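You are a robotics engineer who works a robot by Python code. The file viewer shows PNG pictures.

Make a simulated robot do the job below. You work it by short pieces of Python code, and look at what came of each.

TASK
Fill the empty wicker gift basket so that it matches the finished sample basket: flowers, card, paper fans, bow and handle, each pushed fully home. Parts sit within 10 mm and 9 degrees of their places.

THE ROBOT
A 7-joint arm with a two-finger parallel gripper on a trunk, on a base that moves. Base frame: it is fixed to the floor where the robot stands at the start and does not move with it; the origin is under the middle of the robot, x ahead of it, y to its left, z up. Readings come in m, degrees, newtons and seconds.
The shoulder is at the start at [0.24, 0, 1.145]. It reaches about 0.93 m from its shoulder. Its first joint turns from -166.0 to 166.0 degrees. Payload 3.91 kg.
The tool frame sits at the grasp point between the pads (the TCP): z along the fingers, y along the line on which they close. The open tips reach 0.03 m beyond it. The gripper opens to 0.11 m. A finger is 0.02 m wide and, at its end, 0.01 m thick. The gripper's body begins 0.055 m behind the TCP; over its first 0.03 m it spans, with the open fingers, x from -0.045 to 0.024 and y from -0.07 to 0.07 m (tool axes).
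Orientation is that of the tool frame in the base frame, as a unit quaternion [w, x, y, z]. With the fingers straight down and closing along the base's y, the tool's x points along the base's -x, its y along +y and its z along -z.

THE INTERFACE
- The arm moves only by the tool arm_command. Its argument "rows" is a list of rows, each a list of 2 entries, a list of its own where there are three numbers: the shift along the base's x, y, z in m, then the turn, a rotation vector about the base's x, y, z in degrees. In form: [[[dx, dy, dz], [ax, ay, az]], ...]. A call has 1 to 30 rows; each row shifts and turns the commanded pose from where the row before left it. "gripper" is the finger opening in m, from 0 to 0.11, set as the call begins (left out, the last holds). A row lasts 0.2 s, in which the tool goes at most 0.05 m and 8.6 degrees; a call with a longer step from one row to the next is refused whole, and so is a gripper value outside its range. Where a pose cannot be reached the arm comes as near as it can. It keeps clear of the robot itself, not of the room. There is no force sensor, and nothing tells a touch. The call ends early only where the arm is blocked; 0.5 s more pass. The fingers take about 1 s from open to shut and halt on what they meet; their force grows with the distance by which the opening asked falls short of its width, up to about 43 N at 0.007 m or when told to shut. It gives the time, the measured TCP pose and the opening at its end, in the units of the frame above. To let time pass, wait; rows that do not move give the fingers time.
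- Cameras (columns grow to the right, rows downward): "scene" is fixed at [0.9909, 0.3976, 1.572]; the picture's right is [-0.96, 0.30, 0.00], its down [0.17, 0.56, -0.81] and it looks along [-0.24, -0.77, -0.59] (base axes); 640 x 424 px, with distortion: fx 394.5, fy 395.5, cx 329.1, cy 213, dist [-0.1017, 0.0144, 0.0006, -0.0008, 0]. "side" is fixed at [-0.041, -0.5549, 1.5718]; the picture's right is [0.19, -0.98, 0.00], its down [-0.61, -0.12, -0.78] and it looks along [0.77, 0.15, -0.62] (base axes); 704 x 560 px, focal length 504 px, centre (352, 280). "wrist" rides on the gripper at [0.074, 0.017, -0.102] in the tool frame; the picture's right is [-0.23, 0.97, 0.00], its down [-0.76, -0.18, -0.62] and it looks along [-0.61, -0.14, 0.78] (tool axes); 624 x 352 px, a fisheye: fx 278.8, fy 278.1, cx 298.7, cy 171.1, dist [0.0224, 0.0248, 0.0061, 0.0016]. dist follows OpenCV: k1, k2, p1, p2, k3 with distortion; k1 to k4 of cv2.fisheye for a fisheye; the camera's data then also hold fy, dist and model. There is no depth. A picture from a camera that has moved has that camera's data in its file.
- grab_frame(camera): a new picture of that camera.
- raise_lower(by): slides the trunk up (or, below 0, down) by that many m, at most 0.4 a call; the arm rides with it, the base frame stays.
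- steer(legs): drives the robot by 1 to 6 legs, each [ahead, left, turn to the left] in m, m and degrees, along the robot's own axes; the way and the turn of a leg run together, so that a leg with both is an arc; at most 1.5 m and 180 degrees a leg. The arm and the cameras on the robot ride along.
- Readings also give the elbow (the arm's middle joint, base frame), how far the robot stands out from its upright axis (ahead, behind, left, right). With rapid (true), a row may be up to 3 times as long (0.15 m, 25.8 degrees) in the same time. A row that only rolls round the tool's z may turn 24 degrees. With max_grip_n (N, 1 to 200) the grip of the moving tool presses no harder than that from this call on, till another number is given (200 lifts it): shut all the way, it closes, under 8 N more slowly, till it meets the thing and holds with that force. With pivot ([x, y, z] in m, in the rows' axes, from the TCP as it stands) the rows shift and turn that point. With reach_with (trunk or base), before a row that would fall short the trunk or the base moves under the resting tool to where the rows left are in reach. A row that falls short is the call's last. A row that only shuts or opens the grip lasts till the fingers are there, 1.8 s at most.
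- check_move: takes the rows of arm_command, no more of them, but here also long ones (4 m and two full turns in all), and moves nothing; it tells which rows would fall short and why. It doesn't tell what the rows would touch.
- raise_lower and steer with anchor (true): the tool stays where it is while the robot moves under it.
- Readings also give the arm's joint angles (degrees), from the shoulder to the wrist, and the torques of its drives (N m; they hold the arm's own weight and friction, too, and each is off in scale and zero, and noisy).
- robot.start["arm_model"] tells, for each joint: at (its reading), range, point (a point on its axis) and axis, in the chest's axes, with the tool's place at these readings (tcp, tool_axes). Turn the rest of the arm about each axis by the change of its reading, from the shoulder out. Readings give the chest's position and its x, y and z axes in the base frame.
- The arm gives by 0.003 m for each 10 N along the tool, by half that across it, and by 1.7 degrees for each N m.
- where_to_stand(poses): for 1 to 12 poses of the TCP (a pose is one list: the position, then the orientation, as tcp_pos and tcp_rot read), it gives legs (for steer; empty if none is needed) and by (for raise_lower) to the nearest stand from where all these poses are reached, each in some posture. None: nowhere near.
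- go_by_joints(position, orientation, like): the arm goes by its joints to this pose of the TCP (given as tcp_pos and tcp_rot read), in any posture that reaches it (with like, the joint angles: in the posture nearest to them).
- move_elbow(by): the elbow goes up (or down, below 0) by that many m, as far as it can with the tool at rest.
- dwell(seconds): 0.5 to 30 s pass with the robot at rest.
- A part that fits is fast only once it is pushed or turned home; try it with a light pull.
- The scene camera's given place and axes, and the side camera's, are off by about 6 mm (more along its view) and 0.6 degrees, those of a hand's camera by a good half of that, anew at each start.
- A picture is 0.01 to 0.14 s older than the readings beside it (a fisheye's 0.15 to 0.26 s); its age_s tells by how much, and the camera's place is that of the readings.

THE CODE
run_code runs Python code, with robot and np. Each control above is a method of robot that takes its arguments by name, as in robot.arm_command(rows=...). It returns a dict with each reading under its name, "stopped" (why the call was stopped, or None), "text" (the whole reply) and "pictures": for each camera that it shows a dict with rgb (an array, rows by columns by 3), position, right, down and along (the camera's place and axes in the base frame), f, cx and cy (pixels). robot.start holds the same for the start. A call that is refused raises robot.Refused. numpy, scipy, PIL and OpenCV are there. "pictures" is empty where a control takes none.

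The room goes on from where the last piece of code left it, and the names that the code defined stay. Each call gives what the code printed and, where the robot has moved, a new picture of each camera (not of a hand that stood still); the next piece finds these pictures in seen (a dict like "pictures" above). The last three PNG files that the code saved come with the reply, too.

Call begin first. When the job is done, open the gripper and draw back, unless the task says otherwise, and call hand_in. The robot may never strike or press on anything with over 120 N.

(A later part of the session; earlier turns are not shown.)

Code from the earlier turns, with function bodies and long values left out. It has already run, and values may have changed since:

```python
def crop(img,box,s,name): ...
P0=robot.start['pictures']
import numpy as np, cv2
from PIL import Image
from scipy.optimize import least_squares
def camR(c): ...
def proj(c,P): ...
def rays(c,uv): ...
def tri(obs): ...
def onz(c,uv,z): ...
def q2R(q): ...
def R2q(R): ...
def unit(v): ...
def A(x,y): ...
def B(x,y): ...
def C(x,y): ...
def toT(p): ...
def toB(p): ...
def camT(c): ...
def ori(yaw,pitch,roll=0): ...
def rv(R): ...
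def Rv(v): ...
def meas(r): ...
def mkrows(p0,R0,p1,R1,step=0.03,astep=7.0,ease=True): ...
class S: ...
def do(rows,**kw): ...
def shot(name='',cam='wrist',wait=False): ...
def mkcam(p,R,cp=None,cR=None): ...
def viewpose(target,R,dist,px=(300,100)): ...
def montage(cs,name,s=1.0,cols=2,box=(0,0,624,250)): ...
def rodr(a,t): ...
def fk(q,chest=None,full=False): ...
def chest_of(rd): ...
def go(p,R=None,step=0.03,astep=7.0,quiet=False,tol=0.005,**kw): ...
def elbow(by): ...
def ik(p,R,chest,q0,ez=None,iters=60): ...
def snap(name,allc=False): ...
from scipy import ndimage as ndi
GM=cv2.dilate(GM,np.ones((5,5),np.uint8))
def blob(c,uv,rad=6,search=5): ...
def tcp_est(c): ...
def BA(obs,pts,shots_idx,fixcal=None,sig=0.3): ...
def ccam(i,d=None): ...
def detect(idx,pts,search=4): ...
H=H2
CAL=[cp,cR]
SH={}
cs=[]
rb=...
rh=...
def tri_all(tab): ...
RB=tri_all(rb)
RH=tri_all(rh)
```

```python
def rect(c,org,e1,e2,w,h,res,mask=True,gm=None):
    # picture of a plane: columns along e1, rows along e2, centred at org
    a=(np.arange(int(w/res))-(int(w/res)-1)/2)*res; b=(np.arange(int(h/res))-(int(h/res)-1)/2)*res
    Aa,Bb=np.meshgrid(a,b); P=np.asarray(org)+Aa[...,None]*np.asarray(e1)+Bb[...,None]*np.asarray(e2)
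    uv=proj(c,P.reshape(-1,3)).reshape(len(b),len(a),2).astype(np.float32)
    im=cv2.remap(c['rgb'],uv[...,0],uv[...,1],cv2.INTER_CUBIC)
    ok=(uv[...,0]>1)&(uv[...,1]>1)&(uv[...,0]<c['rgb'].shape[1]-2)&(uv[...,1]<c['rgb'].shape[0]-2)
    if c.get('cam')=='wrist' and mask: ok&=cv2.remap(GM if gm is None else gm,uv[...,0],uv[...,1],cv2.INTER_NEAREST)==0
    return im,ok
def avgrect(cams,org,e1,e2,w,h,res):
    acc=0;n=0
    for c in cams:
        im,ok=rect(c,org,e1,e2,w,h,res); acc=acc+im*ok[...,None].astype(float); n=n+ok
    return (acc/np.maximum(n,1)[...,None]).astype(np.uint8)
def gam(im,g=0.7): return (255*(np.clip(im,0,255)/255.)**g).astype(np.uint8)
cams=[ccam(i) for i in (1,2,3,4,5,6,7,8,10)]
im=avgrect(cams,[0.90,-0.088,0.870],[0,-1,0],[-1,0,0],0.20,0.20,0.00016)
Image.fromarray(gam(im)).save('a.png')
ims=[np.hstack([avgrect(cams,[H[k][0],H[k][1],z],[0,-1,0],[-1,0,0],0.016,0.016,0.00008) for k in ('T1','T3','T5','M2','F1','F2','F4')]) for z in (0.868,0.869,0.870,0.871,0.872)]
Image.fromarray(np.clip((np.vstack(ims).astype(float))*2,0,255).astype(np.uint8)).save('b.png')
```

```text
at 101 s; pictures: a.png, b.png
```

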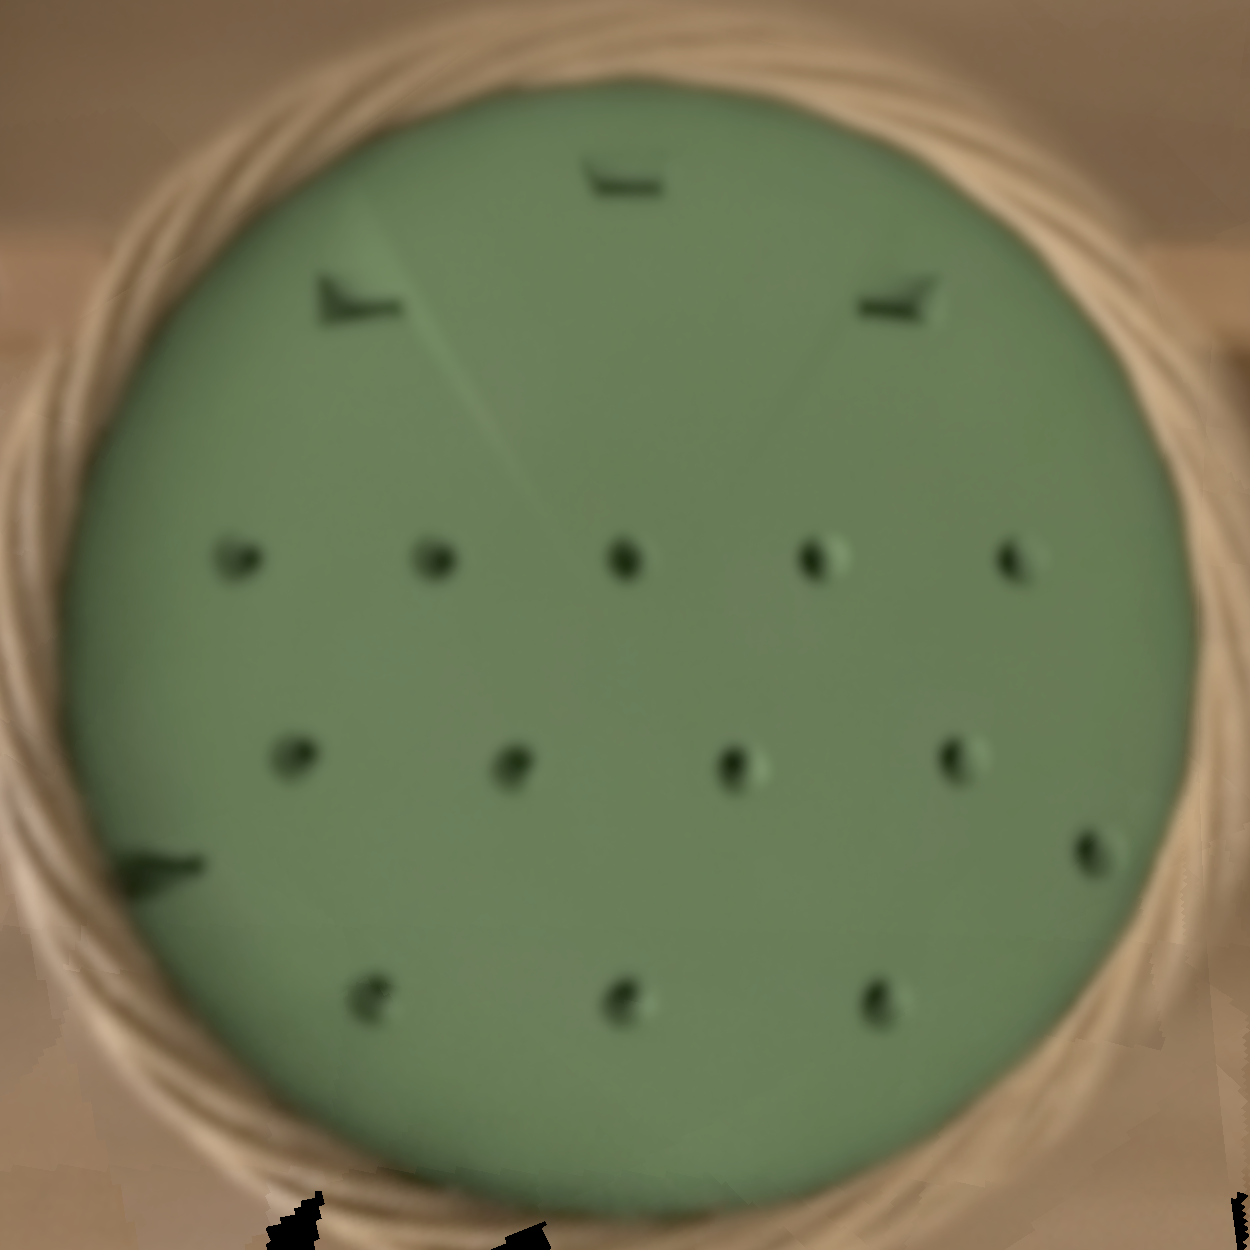

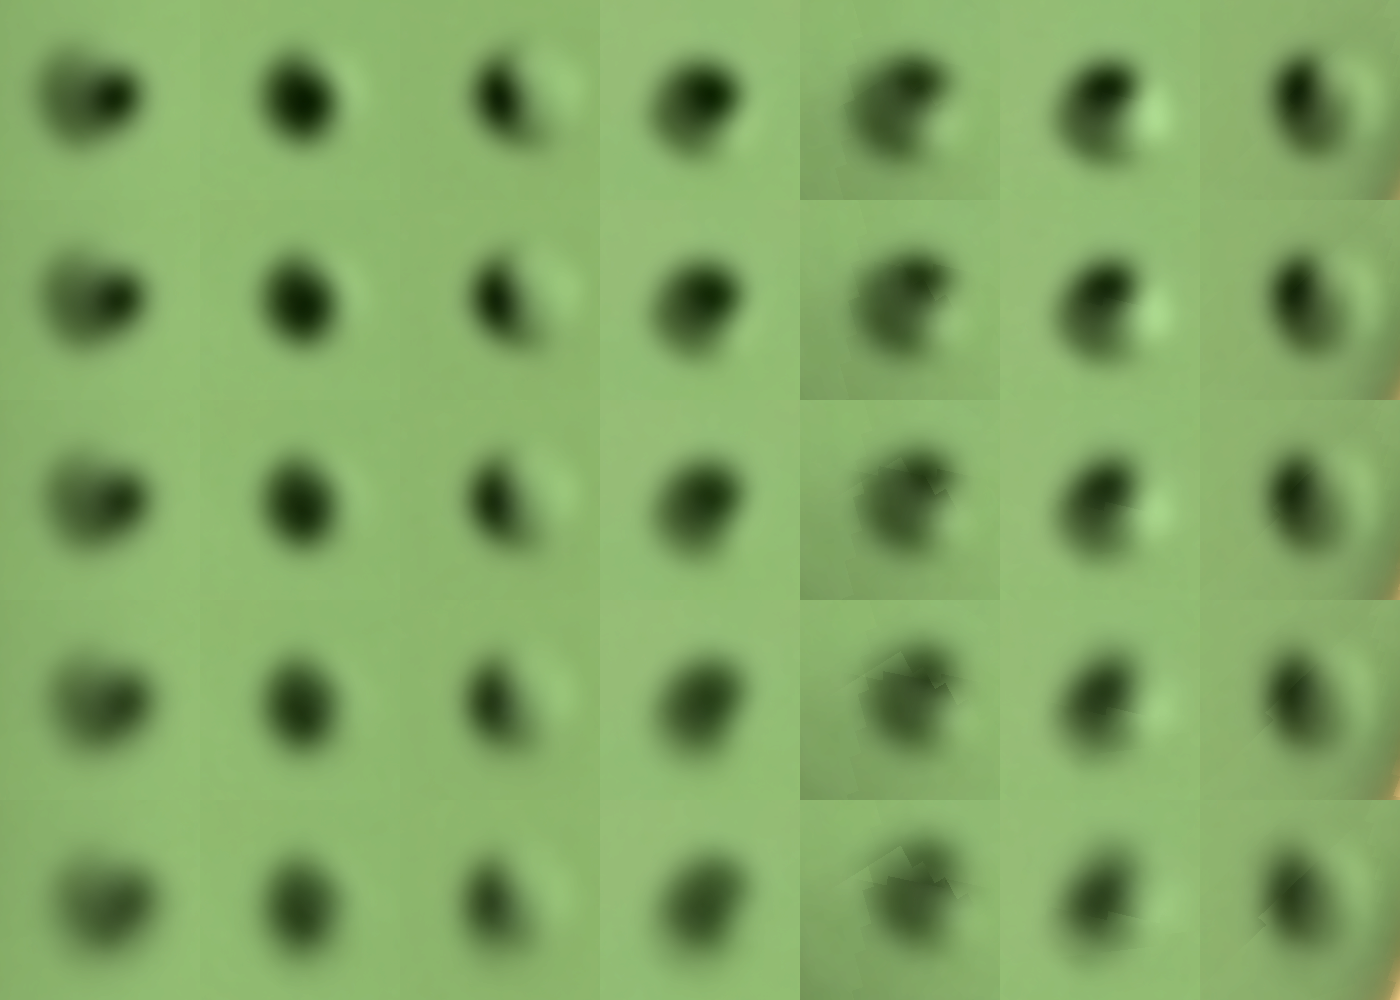

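```python
ZF=0.8695
def px2T(x,y): return np.array([0.90-(y-624.5)*0.00016,-0.088-(x-624.5)*0.00016,ZF])
HM={'T1':px2T(238,559),'T2':px2T(435,559),'T3':px2T(629,559),'T4':px2T(824,559),'T5':px2T(1021,559),
'M1':px2T(295,757),'M2':px2T(516,767),'M3':px2T(742,767),'M4':px2T(963,757),'F1':px2T(374,999),'F2':px2T(629,1001),'F3':px2T(884,1001),'F4':px2T(1098,853)}
BC=np.array([0.8965,-0.0887,ZF])
ent=[(13,'T3',(620/2,312/2)),(14,'T2',(612/2,310/2)),(14,'T4',(675/2,270/2)),(12,'T4',(641/2,253/2)),(12,'T3',(600/2,262/2)),(15,'T4',(359/1.6+60,200/1.6)),(17,'T5',(545/1.6+60,219/1.6)),(20,'F2',(688/2.2,148/2.2)),(20,'F1',(632/2.2,158/2.2)),(19,'F1',(591/2.2,155/2.2))]
def e2s(p,x): return (np.asarray(p)-BC)@Rv([0,0,x[2]]).T+[x[0],x[1],ZF]
def s2e(p,x): return (np.asarray(p)-[x[0],x[1],ZF])@Rv([0,0,x[2]])+BC
r_=least_squares(lambda x:np.concatenate([proj(ccam(i),e2s(HM[k],x))[0]-np.array(uv)+0.25 for i,k,uv in ent]),[1.07,0.19,10],loss='soft_l1')
SX=r_.x; print(SX,np.round(r_.fun,1))
AX={}
for k in HM:
    d=s2e(SH[k],SX)-HM[k]; AX[k]=unit(d); print(k,HM[k]-BC,np.round(d*1e3,1),round(np.linalg.norm(d)*1e3,1),'fore %.1f side %.1f'%(np.degrees(np.arctan2(-d[0],d[2])),np.degrees(np.arctan2(d[1],d[2]))))
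def overlay(c,lines,s=3,box=None,g=0.7,dots=False):
    im=gam(cv2.resize(c['rgb'],None,fx=s,fy=s,interpolation=cv2.INTER_CUBIC),g).copy()
    for L in lines:
        L=np.atleast_2d(L); 
        if len(L)==2: L=np.linspace(L[0],L[1],14)
        uv=(proj(c,L)+.5)*s-.5
        for a in uv:
            if np.abs(a).max()<1e4: cv2.circle(im,(int(round(a[0]*4)),int(round(a[1]*4))),5,(255,0,0),-1,cv2.LINE_AA,2)
    if box is not None: im=im[int(box[1]*s):int(box[3]*s),int(box[0]*s):int(box[2]*s)]
    return im
lines=[np.array([e2s(HM[k],SX),SH[k]]) for k in HM]
Image.fromarray(np.vstack([np.hstack([overlay(ccam(i),lines,3,(150,0,410,220)) for i in p]) for p in ((12,13),(14,18))])).save('a.png')
```

```text
[ 1.0589  0.1895 10.9286] [ 0.5  5.  -1.1  0.  -0.9 -0.5  0.5  4.2  2.1  0.4 -0.2  0.5 -1.1 -2.4  0.1  1.   0.4  3.8 -1.8  0.2]
T1 [0.014  0.0625 0.    ] [  0.1  73.8 159.9] 176.1 fore -0.0 side 24.8
T2 [0.014 0.031 0.   ] [ -3.3  39.6 183.7] 187.9 fore 1.0 side 12.2
T3 [ 0.014 -0.     0.   ] [ -2.9   2.5 203.7] 203.7 fore 0.8 side 0.7
T4 [ 0.014  -0.0312  0.    ] [ -1.3 -37.3 183.7] 187.4 fore 0.4 side -11.5
T5 [ 0.014  -0.0627  0.    ] [ -5.3 -64.6 165.4] 177.6 fore 1.9 side -21.3
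M1 [-0.0177  0.0534  0.    ] [-30.1  42.7 117.9] 129.0 fore 14.3 side 19.9
M2 [-0.0193  0.0181  0.    ] [-29.4  15.6 131.1] 135.2 fore 12.6 side 6.8
M3 [-0.0193 -0.0181  0.    ] [-30.1 -16.2 131.1] 135.4 fore 12.9 side -7.0
M4 [-0.0177 -0.0535  0.    ] [-27.2 -42.6 119.3] 129.6 fore 12.8 side -19.7
F1 [-0.0564  0.0408  0.    ] [-32.3  17.1  66.4] 75.8 fore 25.9 side 14.5
F2 [-0.0567 -0.      0.    ] [-32.8  -0.4  61.3] 69.5 fore 28.2 side -0.4
F3 [-0.0567 -0.0408  0.    ] [-25.8 -20.7  59.4] 68.0 fore 23.5 side -19.3
F4 [-0.0331 -0.0751  0.    ] [-20.9 -21.1  49.2] 57.5 fore 23.0 side -23.2
at 101 s; pictures: a.png
```

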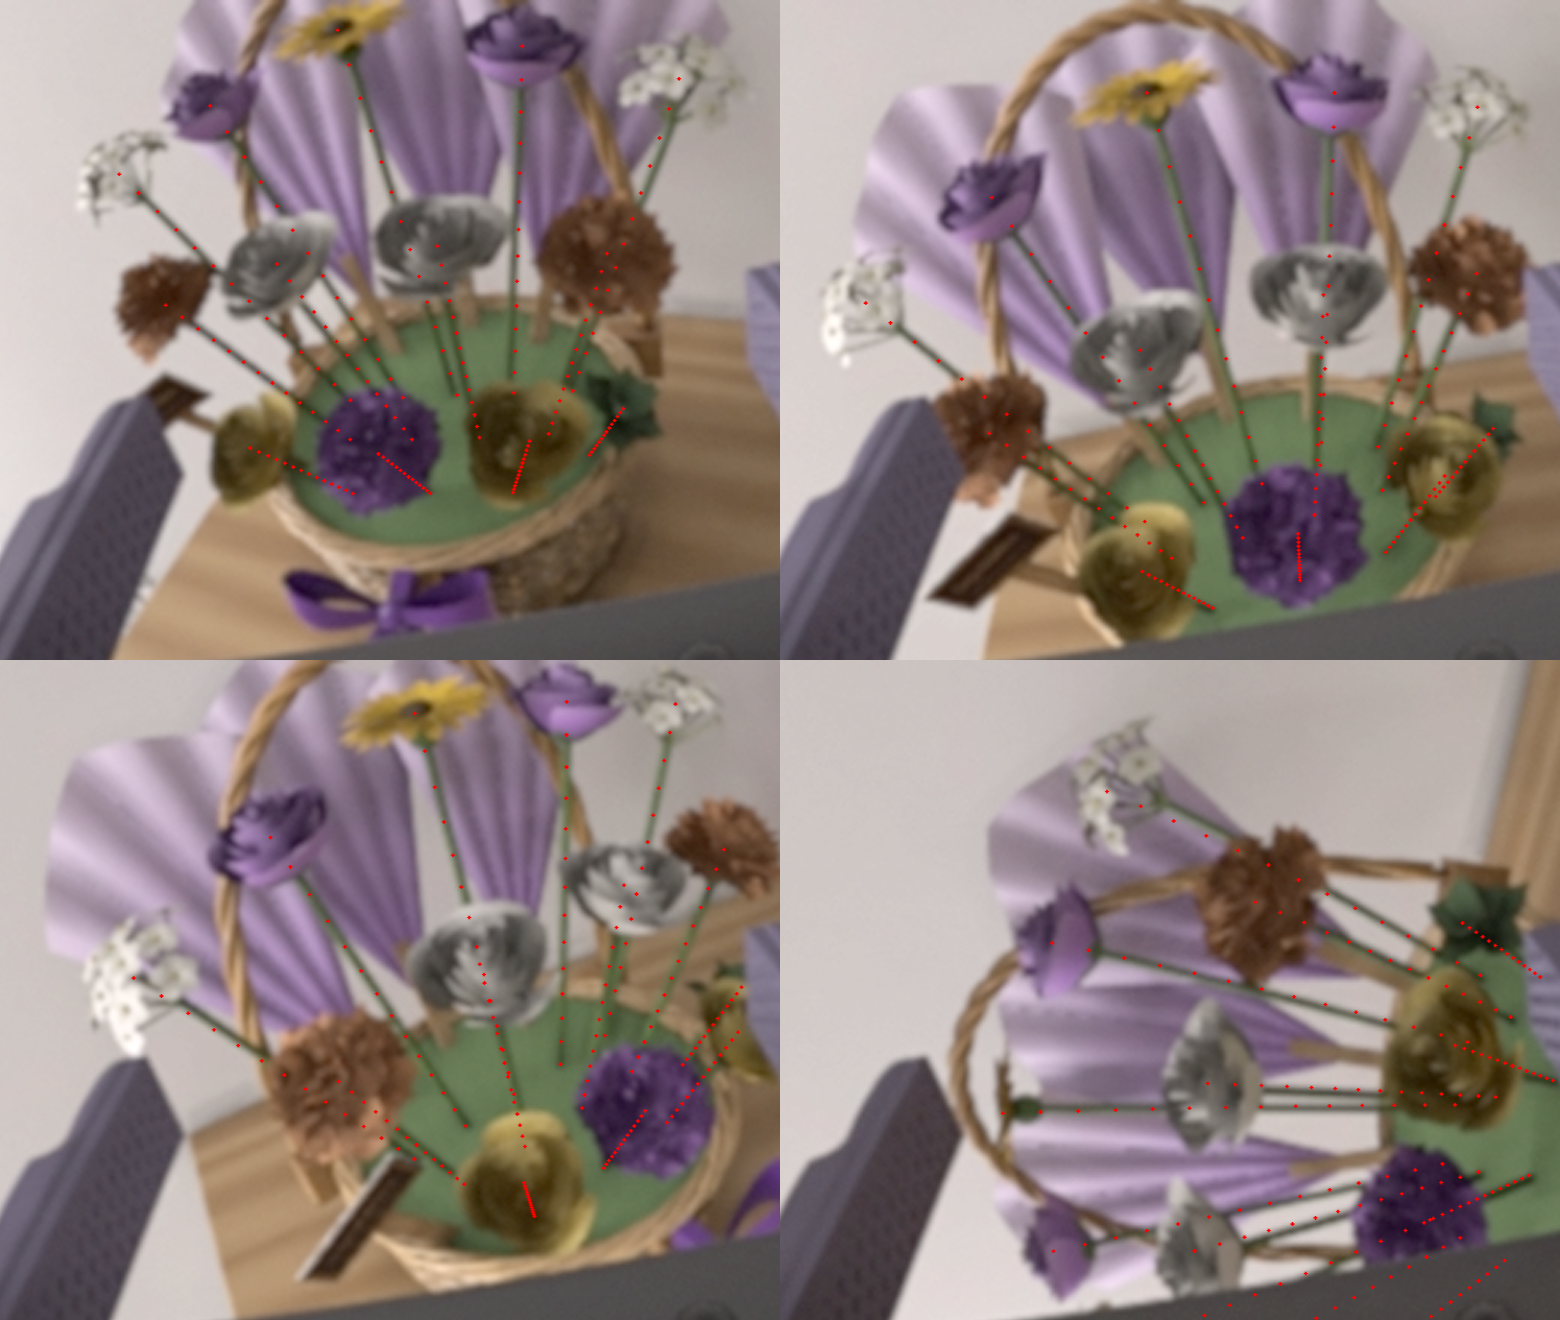

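```python
def ridge(c,P0,P1,rad=0.002,search=2.5,stepmm=3.0,gm=None,green=True,ch=0,sign=1,minc=8):
    """measure the stem's centre line near the segment P0-P1: returns [(s, uv, normal, width_mm)]"""
    L=np.linalg.norm(P1-P0); n=max(2,int(L*1e3/stepmm)); ss=np.linspace(0,1,n); P=P0+ss[:,None]*(P1-P0)
    uv=proj(c,P); t=proj(c,P+unit(P1-P0)*0.001)-uv; tl=np.linalg.norm(t,axis=1); t/=tl[:,None]; nr=np.stack([-t[:,1],t[:,0]],1)
    dirs=(P-c['position']); dist=np.linalg.norm(dirs,axis=1); side=np.cross(dirs,P1-P0); side/=np.linalg.norm(side,axis=1)[:,None]
    rp=np.abs(((proj(c,P+side*rad)-uv)*nr).sum(1))
    img=c['rgb'].astype(np.float32); out=[]; Hh,Ww=img.shape[:2]; gm=GM if gm is None else gm
    for j in range(n):
        x,y=uv[j]
        if not(6<x<Ww-7 and 4<y<Hh-7): continue
        if c.get('cam')=='wrist' and gm[int(y),int(x)]: continue
        ext=rp[j]+search+3.5; o=np.arange(-ext,ext,0.1)
        prof=0
        for tt in(-1,0,1):
            q=(uv[j]+o[:,None]*nr[j]+tt*t[j]).astype(np.float32)
            prof=prof+np.stack([ndi.map_coordinates(img[...,k],[q[:,1],q[:,0]],order=1,mode='nearest') for k in range(3)],1)/3
        f=sign*prof[:,ch]; g=ndi.gaussian_filter1d(f,5,order=1,mode='nearest')*10
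        w=int(round(max(rp[j],1.3)*10)); ii=np.where(np.abs(o)<=search)[0]; ii=ii[(ii>=w)&(ii<len(o)-w)]
        sc_=np.minimum(g[ii+w],-g[ii-w]); m=ii[sc_.argmax()]
        if sc_.max()<minc/3: continue
        col=prof[m]
        if green and not(col[1]>col[0]*1.03 and col[1]>col[2]*1.08): continue
        lo=max(0,m-w-12); a=lo+np.argmin(g[lo:m]); b=m+np.argmax(g[m:m+w+13])
        # centroids of the two edge gradients
        wl=np.clip(-g[lo:m]+0.5*g[a],0,None); wr=np.clip(g[m:m+w+13]-0.5*g[b],0,None)
        if wl.sum()<=0 or wr.sum()<=0: continue
        ea=(wl*o[lo:m]).sum()/wl.sum(); eb=(wr*o[m:m+w+13]).sum()/wr.sum()
        out.append((ss[j],uv[j]+nr[j]*(ea+eb)/2,nr[j],(eb-ea)/rp[j]*rad*1e3))
    return out
def linedist(c,P0,P1,uvs):
    # signed distance (px, about) of picture points from the image of a 3D line
    n=unit(np.cross(P0-c['position'],P1-c['position'])); return rays(c,uvs)@n*c['f']
def axis(fore,side): return unit([-np.tan(np.radians(fore)),np.tan(np.radians(side)),1])
def angs(a): return np.degrees(np.arctan2(-a[0],a[2])),np.degrees(np.arctan2(a[1],a[2]))
keys=list(HM); LEN={k:np.linalg.norm(s2e(SH[k],SX)-HM[k]) for k in keys}
sidx=[11,12,13,14,15,16,17,18,19,20,21]
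x=np.concatenate([SX,np.concatenate([angs(AX[k]) for k in keys]),np.zeros(6*len(sidx))])
def sline(x,j,k): return e2s(HM[k],x[:3]),e2s(HM[k]+axis(*x[3+2*j:5+2*j])*(LEN[k]-0.022),x[:3])
pri={i:tcp_est(S.shots[i]) for i in sidx}
def scam(x,m):
    d=x[29+6*m:35+6*m]; i=sidx[m]; c=mkcam(pri[i][0]+d[:3]*1e-3,Rv(d[3:])@pri[i][1],*CAL); c['rgb']=S.shots[i]['rgb']; c['cam']='wrist'; return c
for it,srch in enumerate((3,1.5)):
    ob={}
    for m in range(len(sidx)):
        c=scam(x,m)
        for j,k in enumerate(keys):
            o=ridge(c,*sline(x,j,k),search=srch)
            if len(o)>=3: ob[m,j]=np.array([a[1] for a in o])
    def f(x):
        cams=[scam(x,m) for m in range(len(sidx))]; d=x[29:].reshape(-1,6); Ls=[sline(x,j,k) for j,k in enumerate(keys)]
        return np.concatenate([(d[:,:3]/0.6).ravel()*3,(d[:,3:]/0.12).ravel()*3]+[linedist(cams[m],*Ls[j],u)/0.3 for (m,j),u in ob.items()])
    r_=least_squares(f,x,loss='cauchy',x_scale='jac'); x=r_.x
print(x[:3],np.median(np.abs(r_.fun))*0.3)
for j,k in enumerate(keys): print(k,np.round(x[3+2*j:5+2*j],1),sum(len(u) for (m,jj),u in ob.items() if jj==j),sum(1 for (m,jj) in ob if jj==j))
print(np.round(x[29:].reshape(-1,6),2))
xs=x.copy()
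```

```text
[ 1.0579  0.1892 11.1761] 0.1520925374327361
T1 [-11.7  30.4] 47 8
T2 [-3.7 11.5] 123 9
T3 [-0.9 -0. ] 130 9
T4 [  0.5 -11.3] 140 8
T5 [ -0.5 -23.3] 116 9
M1 [11.3 20.3] 62 7
M2 [12.9  6.8] 98 7
M3 [13.8 -6.9] 150 10
M4 [ 11.9 -20.2] 94 9
F1 [27.7 16. ] 51 6
F2 [26.7  0.2] 33 4
F3 [ 25.7 -17.5] 50 6
F4 [ 23.8 -31.5] 28 5
[[-0.02 -0.09 -0.04 -0.02  0.01  0.01]
 [-0.06  3.1  -0.03 -0.97  0.03 -0.33]
 [ 0.02 -1.38  0.01  0.01 -0.   -0.  ]
 [ 0.09  0.09  0.03  0.29  0.    0.01]
 [-2.61  0.03  0.   -0.37 -0.01 -0.6 ]
 [-0.06 -0.02 -0.04 -0.16  0.02 -0.49]
 [ 1.2  -0.03 -0.02 -0.54 -0.    0.  ]
 [ 1.19 -0.08 -0.01 -0.26 -0.   -0.01]
 [-1.34  1.08 -0.02 -0.01  0.    0.01]
 [-0.01  0.08 -0.01 -0.    0.22  0.05]
 [ 0.03  0.    0.04  0.   -0.01 -0.  ]]
at 101 s; pictures: none, as the robot has not moved
```

```python
sym={'T1':('T1',1),'T5':('T1',-1),'T2':('T2',1),'T4':('T2',-1),'T3':('T3',0),'M1':('M1',1),'M4':('M1',-1),'M2':('M2',1),'M3':('M2',-1),'F1':('F1',1),'F3':('F1',-1),'F2':('F2',0),'F4':('F4',1)}
init={'T1':(0,23.3),'T2':(0,11.5),'T3':(0,0),'M1':(13,20),'M2':(13,6.8),'F1':(26,16.5),'F2':(26.5,0),'F4':(22,-28)}
gk=list(init)
def expand(y):
    out=list(y[:3])
    for k in keys:
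        g,s=sym[k]; j=gk.index(g); out+= [y[3+2*j],s*y[4+2*j]]
    return np.concatenate([out,y[19:]])
def rob(r,c=1.0): return np.sign(r)*c*np.sqrt(np.log1p((r/c)**2))
y=np.concatenate([xs[:3],np.concatenate([init[g] for g in gk]),np.zeros(6*len(sidx))])
for it,srch in enumerate((2,1.3,1.0)):
    x=expand(y); ob={}
    for m in range(len(sidx)):
        c=scam(x,m)
        for j,k in enumerate(keys):
            o=ridge(c,*sline(x,j,k),search=srch,stepmm=2)
            if len(o)>=4: ob[m,j]=np.array([a[1] for a in o])
    def f(y):
        x=expand(y); cams=[scam(x,m) for m in range(len(sidx))]; d=x[29:].reshape(-1,6); Ls=[sline(x,j,k) for j,k in enumerate(keys)]
        return np.concatenate([(d[:,:3]/0.6).ravel()*2,(d[:,3:]/0.12).ravel()*2]+[rob(linedist(cams[m],*Ls[j],u)/0.3) for (m,j),u in ob.items()])
    r_=least_squares(f,y,x_scale='jac'); y=r_.x
sd_=np.sqrt(np.diag(np.linalg.pinv(r_.jac.T@r_.jac)))*2
print(y[:3],np.median(np.abs(r_.fun))*0.3)
for j,g in enumerate(gk): print(g,np.round(y[3+2*j:5+2*j],1),np.round(sd_[3+2*j:5+2*j],1))
print(np.round(y[19:].reshape(-1,6),2))
x=expand(y); lines=[np.array(sline(x,j,k)) for j,k in enumerate(keys)]
Image.fromarray(np.vstack([np.hstack([overlay(scam(x,sidx.index(i)),lines,4,b) for i,b in p]) for p in (((20,(190,0,390,150)),(19,(170,0,370,150))),((16,(240,50,440,200)),(15,(130,20,330,170))))])).save('a.png')
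```

```text
code26:23: RuntimeWarning: invalid value encountered in sqrt
  sd_=np.sqrt(np.diag(np.linalg.pinv(r_.jac.T@r_.jac)))*2
[ 1.0576  0.1898 11.2912] 0.14466711062417992
T1 [-0.9 23.4] [0.2 0.1]
T2 [-0.9 11.1] [0.3 0.1]
T3 [-9.0000e-01  1.8497e+15] [0.3 0. ]
M1 [11.6 20.2] [0.2 0.1]
M2 [13.   6.8] [0.2 0.1]
F1 [25.5 17. ] [0.6 0.4]
F2 [ 2.610e+01 -6.252e+14] [0.8 nan]
F4 [924.1 327.8] [1.6 0.8]
[[-0.13  0.   -0.03  0.    0.05  0.12]
 [-0.53 -0.07 -0.36 -0.12  0.08 -0.03]
 [ 0.09 -0.39  0.04 -0.02  0.   -0.03]
 [ 0.26  0.82  0.01  0.12 -0.03  0.09]
 [-0.43 -0.55 -0.55 -0.19  0.08 -0.03]
 [ 0.39 -0.42 -0.14 -0.06 -0.02 -0.19]
 [ 0.83 -0.82 -0.53 -0.11 -0.01 -0.03]
 [ 0.36 -0.18  0.21 -0.05 -0.07 -0.03]
 [-0.5   0.91 -0.36  0.02  0.1   0.19]
 [-0.33  0.47 -0.46 -0.01  0.12  0.1 ]
 [-0.02  0.22  0.09  0.03 -0.    0.05]]
at 101 s; pictures: a.png
```

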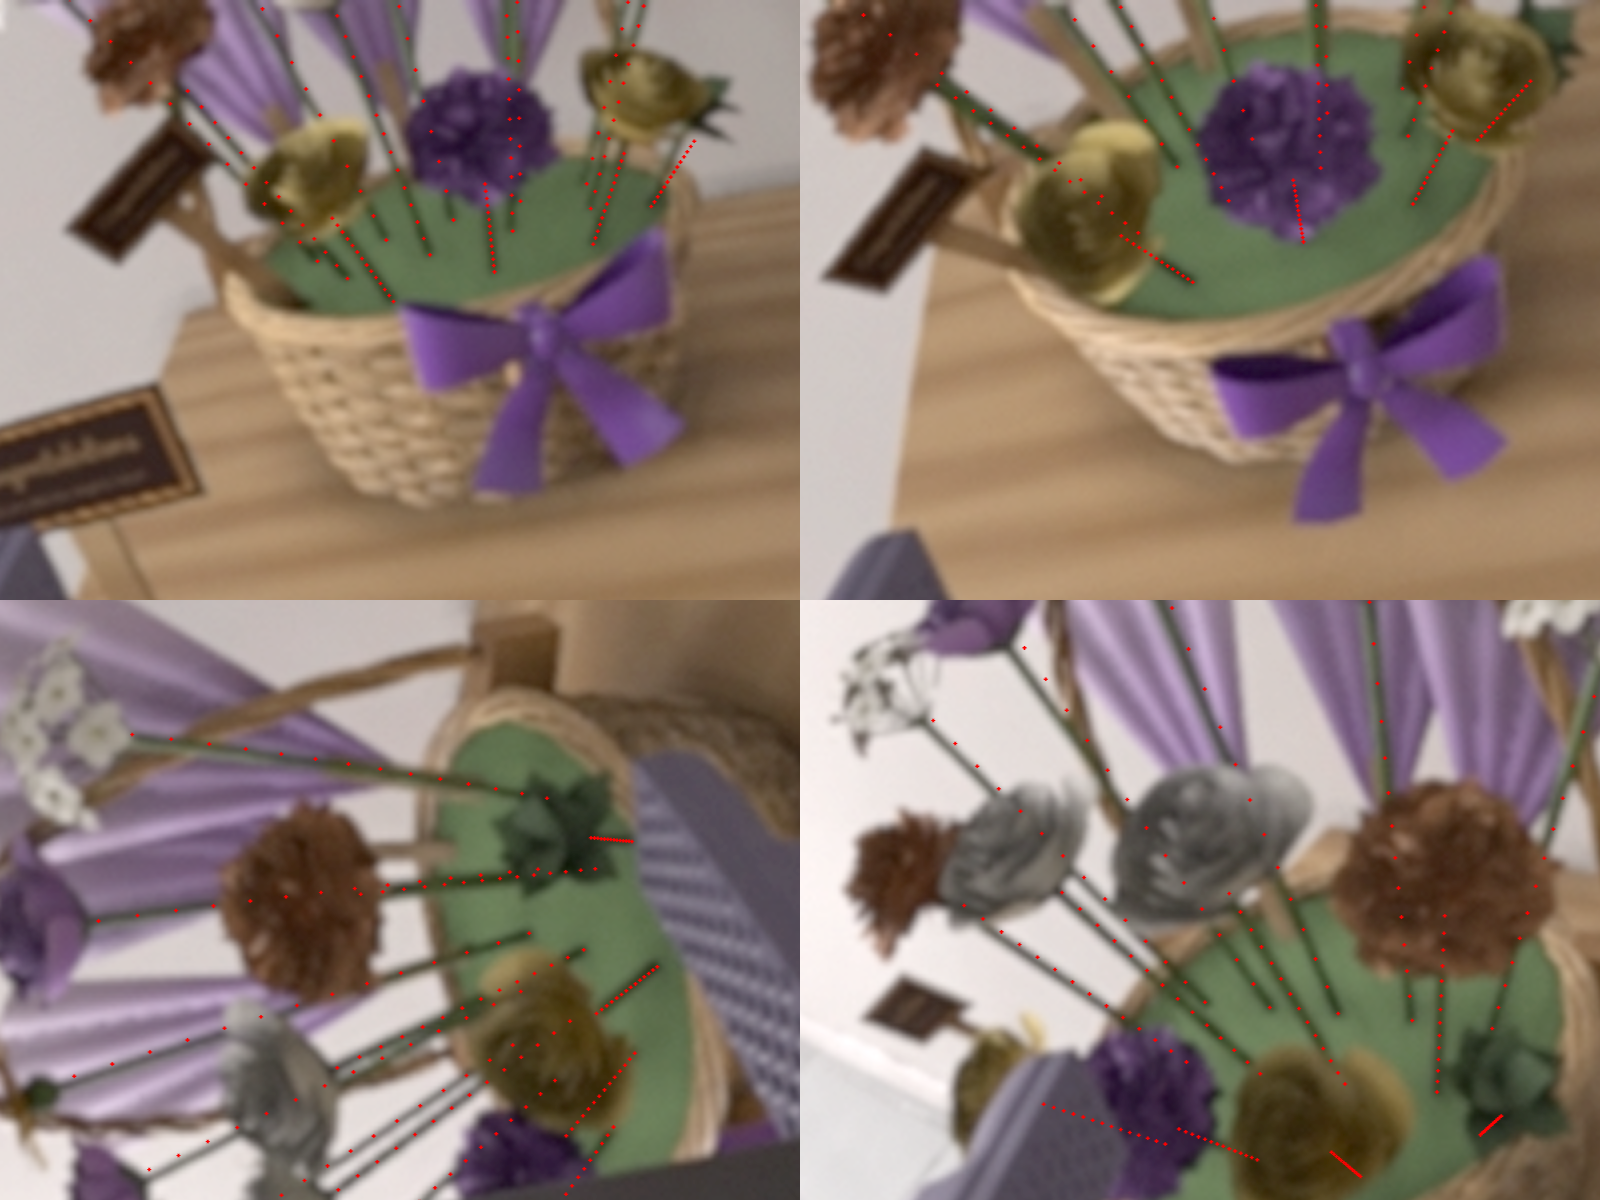

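```python
y[3+2*gk.index('F4'):5+2*gk.index('F4')]=[24.1,-32.2]; y[4+2*gk.index('T3')]=0; y[4+2*gk.index('F2')]=0
x=expand(y); xsym=x.copy()
for it,srch in enumerate((2.5,1.5,1.0)):
    ob={}
    for m in range(len(sidx)):
        c=scam(x,m)
        for j,k in enumerate(keys):
            o=ridge(c,*sline(x,j,k),search=srch,stepmm=2)
            if len(o)>=4: ob[m,j]=np.array([a[1] for a in o])
    def f(x):
        cams=[scam(x,m) for m in range(len(sidx))]; d=x[29:].reshape(-1,6); Ls=[sline(x,j,k) for j,k in enumerate(keys)]
        return np.concatenate([(x[3:29]-xsym[3:29])/1.0,(d[:,:3]/0.6).ravel()*2,(d[:,3:]/0.12).ravel()*2]+[rob(linedist(cams[m],*Ls[j],u)/0.3) for (m,j),u in ob.items()])
    r_=least_squares(f,x); x=r_.x
sd_=np.sqrt(np.diag(np.linalg.pinv(r_.jac.T@r_.jac)))*2
print(x[:3],np.median(np.abs(r_.fun))*0.3)
for j,k in enumerate(keys):
    a=axis(*x[3+2*j:5+2*j]); print(k,np.round(x[3+2*j:5+2*j],1),np.round(sd_[3+2*j:5+2*j],1),'tilt %.1f'%np.degrees(np.arccos(a[2])),'side(asin) %.1f'%np.degrees(np.arcsin(a[1])),sum(len(u) for (m,jj),u in ob.items() if jj==j))
xs=x.copy()
lines=[np.array(sline(x,j,k)) for j,k in enumerate(keys)]
Image.fromarray(np.vstack([np.hstack([overlay(scam(x,sidx.index(i)),lines,4,b) for i,b in p]) for p in (((12,(180,10,380,160)),(14,(180,20,380,170))),((17,(230,80,430,230)),(15,(130,20,330,170))))])).save('a.png')
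```

```text
[ 1.0576  0.1899 11.2341] 0.14613568807591176
T1 [-1.3 26.8] [1.8 0.7] tilt 26.8 side(asin) 26.8 67
T2 [-3.4 11.5] [0.5 0.1] tilt 12.0 side(asin) 11.5 185
T3 [-1. -0.] [0.3 0.1] tilt 1.0 side(asin) -0.0 192
T4 [ -0.  -11.6] [0.3 0.2] tilt 11.6 side(asin) -11.6 196
T5 [ -0.8 -23.4] [0.2 0.1] tilt 23.5 side(asin) -23.4 162
M1 [11.3 20.2] [0.9 0.3] tilt 22.7 side(asin) 19.8 94
M2 [12.6  6.7] [0.3 0.1] tilt 14.2 side(asin) 6.6 154
M3 [13.2 -7.1] [0.2 0.2] tilt 14.9 side(asin) -6.9 217
M4 [ 11.7 -20.4] [0.2 0.2] tilt 23.0 side(asin) -20.0 135
F1 [26.9 16. ] [0.8 0.6] tilt 30.2 side(asin) 14.4 77
F2 [25.9  0.2] [0.8 0.6] tilt 25.9 side(asin) 0.2 52
F3 [ 25.3 -17.4] [0.6 0.7] tilt 29.5 side(asin) -15.8 71
F4 [ 23.9 -32.3] [1.3 0.8] tilt 37.7 side(asin) -30.1 43
at 101 s; pictures: a.png
```

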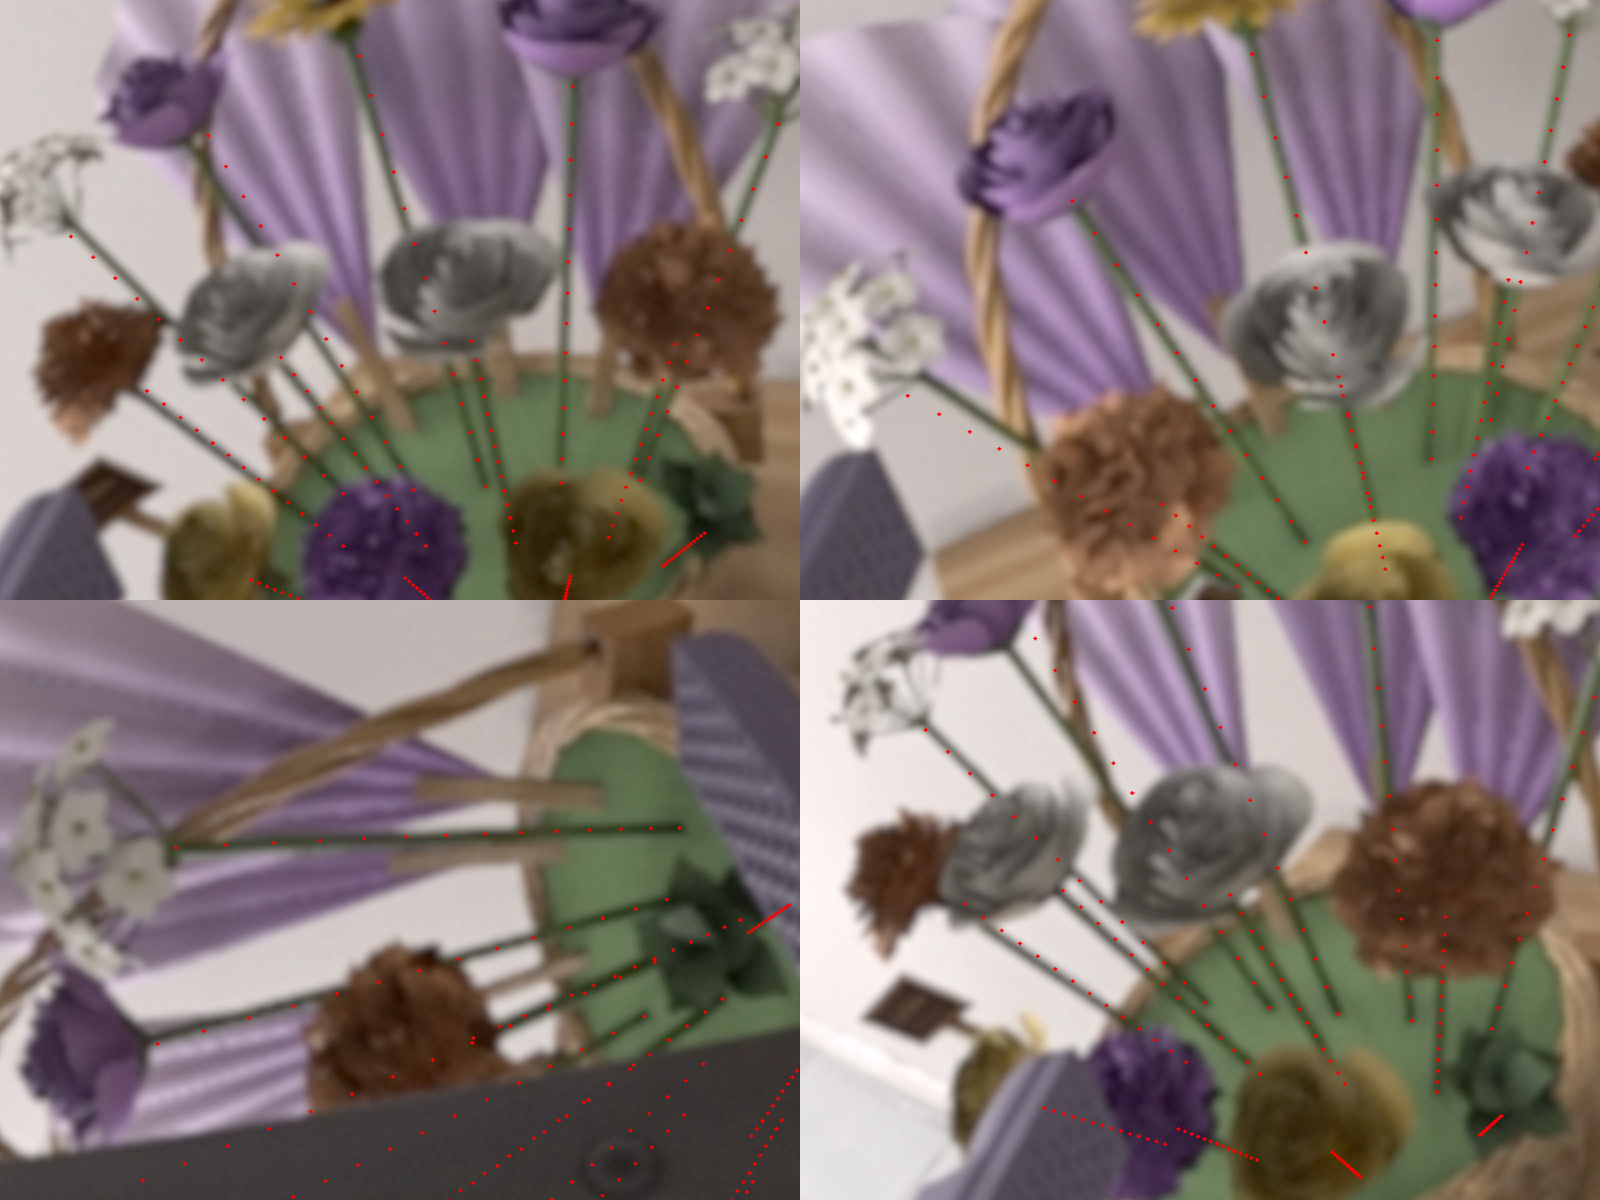

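```python
x=xsym.copy()
for k,a in {'T2':(0,11.6),'T4':(0,-11.6),'T1':(0,23.4)}.items(): j=keys.index(k); x[3+2*j:5+2*j]=a
x0_=x.copy()
def greenish(c,o):
    out=[]
    for a in o:
        col=c['rgb'][int(round(a[1][1])),int(round(a[1][0]))].astype(float)
        if col[1]>0.95*col[0] and col[1]>0.98*col[2]: out.append(a)
    return out
for it,srch in enumerate((2.0,1.3,1.0)):
    ob={}
    for m in range(len(sidx)):
        c=scam(x,m)
        for j,k in enumerate(keys):
            o=greenish(c,ridge(c,*sline(x,j,k),search=srch,stepmm=2,green=False))
            if len(o)>=4: ob[m,j]=np.array([a[1] for a in o])
    def f(x):
        cams=[scam(x,m) for m in range(len(sidx))]; d=x[29:].reshape(-1,6); Ls=[sline(x,j,k) for j,k in enumerate(keys)]
        return np.concatenate([(x[3:29]-x0_[3:29])/1.0,(d[:,:3]/0.6).ravel()*2,(d[:,3:]/0.12).ravel()*2]+[rob(linedist(cams[m],*Ls[j],u)/0.3) for (m,j),u in ob.items()])
    r_=least_squares(f,x); x=r_.x
sd_=np.sqrt(np.diag(np.linalg.pinv(r_.jac.T@r_.jac)))*2
print(x[:3],np.median(np.abs(r_.fun))*0.3)
for j,k in enumerate(keys):
    a=axis(*x[3+2*j:5+2*j]); print(k,np.round(x[3+2*j:5+2*j],1),np.round(sd_[3+2*j:5+2*j],1),'tilt %.1f'%np.degrees(np.arccos(a[2])),'side(asin) %.1f'%np.degrees(np.arcsin(a[1])),sum(len(u) for (m,jj),u in ob.items() if jj==j))
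xs=x.copy(); SX=xs[:3]
for m,i in enumerate(sidx):
    d=x[29+6*m:35+6*m]; S.shots[i]['ref']=(pri[i][0]+d[:3]*1e-3,Rv(d[3:])@pri[i][1])
# fixed cameras: pose from known points
sc=camT(P0['scene']); sd=camT(P0['side'])
pts_sc=[(RB['30'],A(632,371)),(RB['20'],A(724,371)),(RB['10'],A(816,371)),(RH['22'],A(726,106)),(SH['T3'],A(371,581)),(SH['T1'],A(368,848)),(SH['M1'],A(510,823)),(SH['M2'],A(518,703)),(SH['T2'],A(368,705)),(H['T1'],A(741,576)),(H['T2'],A(744,546)),(H['T3'],A(747,519)),(H['F1'],A(838,555)),(H['F2'],A(840,519)),(H['M1'],A(787,565)),(RH['30'],A(610,200)),(RH['03'],A(909,192))]
pts_sd=[(RB['30'],C(342,598)),(RB['20'],C(288,685)),(RB['11'],C(369,836)),(RB['02'],C(469,1016)),(RB['21'],C(424,734)),(RH['22'],C(648,482)),(SH['T3'],B(570,218)),(H['T3'],B(876,837)),(H['T2'],B(825,819)),(H['F1'],B(731,889)),(H['F2'],B(802,916)),(H['F3'],B(877,944)),(H['M4'],B(938,905)),(H['T5'],B(986,876)),(H['M2'],B(812,862)),(SH['M1'],B(380,385)),(SH['F2'],B(518,538)),(RH['03'],C(670,1000)),(RH['13'],C(763,762))]
def adj(c,x):
    d=dict(c); M=Rv(x[3:])@camR(c); d.update(position=c['position']+x[:3]*1e-3,right=M[:,0],down=M[:,1],along=M[:,2]); return d
FX={}
for n,c,pp in(('scene',sc,pts_sc),('side',sd,pts_sd)):
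    Pw=np.array([a for a,b in pp]); uv=np.array([b for a,b in pp])
    r_=least_squares(lambda x:np.concatenate([x[:3]/8,x[3:]/0.6,rob((proj(adj(c,x),Pw)-uv).ravel()/0.4,2)]),np.zeros(6))
    FX[n]=adj(c,r_.x); FX[n]['cam']=n; print(n,r_.x); print(np.round(proj(FX[n],Pw)-uv,1).T)
```

```text
[ 1.058   0.1901 11.2209] 0.16417763335456054
T1 [ 0.1 24. ] [0.2 0.1] tilt 24.0 side(asin) 24.0 189
T2 [ 0.  12.1] [0.1 0.1] tilt 12.1 side(asin) 12.1 307
T3 [-0.1  0.2] [0.1 0.1] tilt 0.2 side(asin) 0.2 409
T4 [ -0.3 -11.7] [0.1 0.1] tilt 11.7 side(asin) -11.7 414
T5 [ -0.6 -23.3] [0.2 0.1] tilt 23.3 side(asin) -23.3 334
M1 [13.2 20. ] [0.3 0.2] tilt 23.4 side(asin) 19.5 130
M2 [13.3  6.9] [0.2 0.1] tilt 14.9 side(asin) 6.7 227
M3 [13.2 -7. ] [0.2 0.1] tilt 14.9 side(asin) -6.8 257
M4 [ 12.1 -20.4] [0.2 0.1] tilt 23.2 side(asin) -20.0 220
F1 [27.6 15.9] [0.8 0.5] tilt 30.8 side(asin) 14.2 84
F2 [26.3  0. ] [0.7 0.6] tilt 26.3 side(asin) 0.0 60
F3 [ 26.1 -17.9] [0.6 0.7] tilt 30.4 side(asin) -16.1 76
F4 [ 24.4 -32.6] [1.2 0.7] tilt 38.1 side(asin) -30.2 43
scene [-11.4228   7.8547  -7.3269   0.3584  -0.3985  -0.6543]
[[-0.5 -0.3 -0.2  0.2  0.4 -2.6  0.1 -2.1  0.1  0.   0.2  0.3  0.3  0.2 -0.6 -1.3  0.6]
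 [-0.8 -0.6 -0.5  1.  -0.3  0.  -2.1  0.6  0.2 -0.3 -0.  -0.1  0.3 -0.   0.4  0.3  0.3]]
side [-1.6925  4.2515 -3.6924 -0.5303 -0.1316 -0.2139]
[[ 0.1  0.1  0.2 -0.3  0.2  1.1 -0.1  0.  -0.1 -0.2 -0.  -0.4 -0.1 -0.2 -0.1  0.6 -0.   0.6 -1.4]
 [-0.2 -0.2 -0.2 -0.9 -0.6  1.7  0.2  0.1  0.1 -0.2 -0.3 -0.1  0.3  0.   0.1 -0.   0.4  0.2  1.3]]
at 101 s; pictures: none, as the robot has not moved
```

```python
FOC=np.array([BC[0]+0.014,BC[1],ZF-0.144])
AX={k:unit(HM[k]-FOC) for k in HM}
for k in AX: print(k,np.round(angs(AX[k]),1),end='; ')
print()
cd=tri_all({20:(2.2,{'TL':(371,250),'TR':(508,211),'BR':(531,272),'foot':(548,431)}),21:(2.2,{'TL':(271,344),'TR':(329,306),'BR':(377,328),'BL':(318,362),'foot':(476,391)}),19:(2.2,{'TR':(480,427),'BR':(512,450)})})
cs_=tri_all({19:(2.2,{'TL':(387,153),'TR':(443,81),'BR':(475,92),'BL':(421,161)}),20:(2.2,{'TL':(454,125),'TR':(510,60),'BL':(483,145)}),13:(2,{'TL':(398,403),'TR':(456,342),'BR':(485,347),'BL':(428,406)}),21:(2.2,{'TL':(339,129),'TR':(356,61),'BR':(395,62),'BL':(376,130)})})
cse={k:s2e(v,SX) for k,v in cs_.items()}
for k,v in cse.items(): print(k,np.round((v-BC)*1e3,1))
up=unit(cse['TL']+cse['TR']-cse['BL']-cse['BR']); wd=unit(cse['TL']-cse['TR']+cse['BL']-cse['BR']); print(angs(up),wd,np.linalg.norm(cse['TL']-cse['TR']),np.linalg.norm(cse['TL']-cse['BL']))
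slot=px2T(160,872); print(slot-BC,angs(unit(slot-FOC)),angs(unit(sum(cse.values())/4-slot)),np.linalg.norm(sum(cse.values())/4-slot))
L=[np.array([e2s(HM['F4'],SX),e2s(HM['F4']+AX['F4']*0.052,SX)])]
ims=[]
for i in (12,15,16,17,18,20,5,8,1,2):
    c=ccam(i); m=proj(c,L[0].mean(0))[0].astype(int); m=np.clip(m,30,None); ims.append(overlay(c,L,5,(m[0]-30,m[1]-30,m[0]+30,m[1]+30),0.55))
Image.fromarray(np.vstack([np.hstack(ims[:5]),np.hstack(ims[5:])])).save('a.png')
```

```text
T1 [ 0.  23.5]; T2 [ 0.  12.2]; T3 [ 0. -0.]; T4 [  0.  -12.2]; T5 [  0.  -23.5]; M1 [12.4 20.4]; M2 [13.   7.1]; M3 [13.  -7.2]; M4 [ 12.4 -20.4]; F1 [26.1 15.8]; F2 [26.2 -0. ]; F3 [ 26.2 -15.8]; F4 [ 18.1 -27.5]; 
BR [0.781  0.2403 0.9281] 3 0.0
TL [0.7817 0.2965 0.9543] 2 0.3
TR [0.7794 0.2394 0.9553] 3 0.8
foot [0.7911 0.2695 0.8337] 2 0.2
BL [0.9718 0.308  0.9193] 4 0.9
BR [0.9881 0.2636 0.9429] 3 0.6
TL [0.9561 0.3139 0.9432] 4 0.9
TR [0.9677 0.2686 0.9684] 4 1.5
BL [-61.6 132.4  49.8]
BR [-54.3  85.8  73.4]
TL [-75.9 141.3  73.7]
TR [-73.3  94.6  98.9]
(np.float64(34.017142889030765), np.float64(19.691402240452238)) [-0.0939  0.8825 -0.4608] 0.05312831016548309 0.02921636939969082
[-0.0361  0.075   0.    ] (np.float64(19.18363761367336), np.float64(27.518261963608353)) (np.float64(22.168623877293893), np.float64(27.492641181215536)) 0.0886643642226373
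at 101 s; pictures: a.png
```

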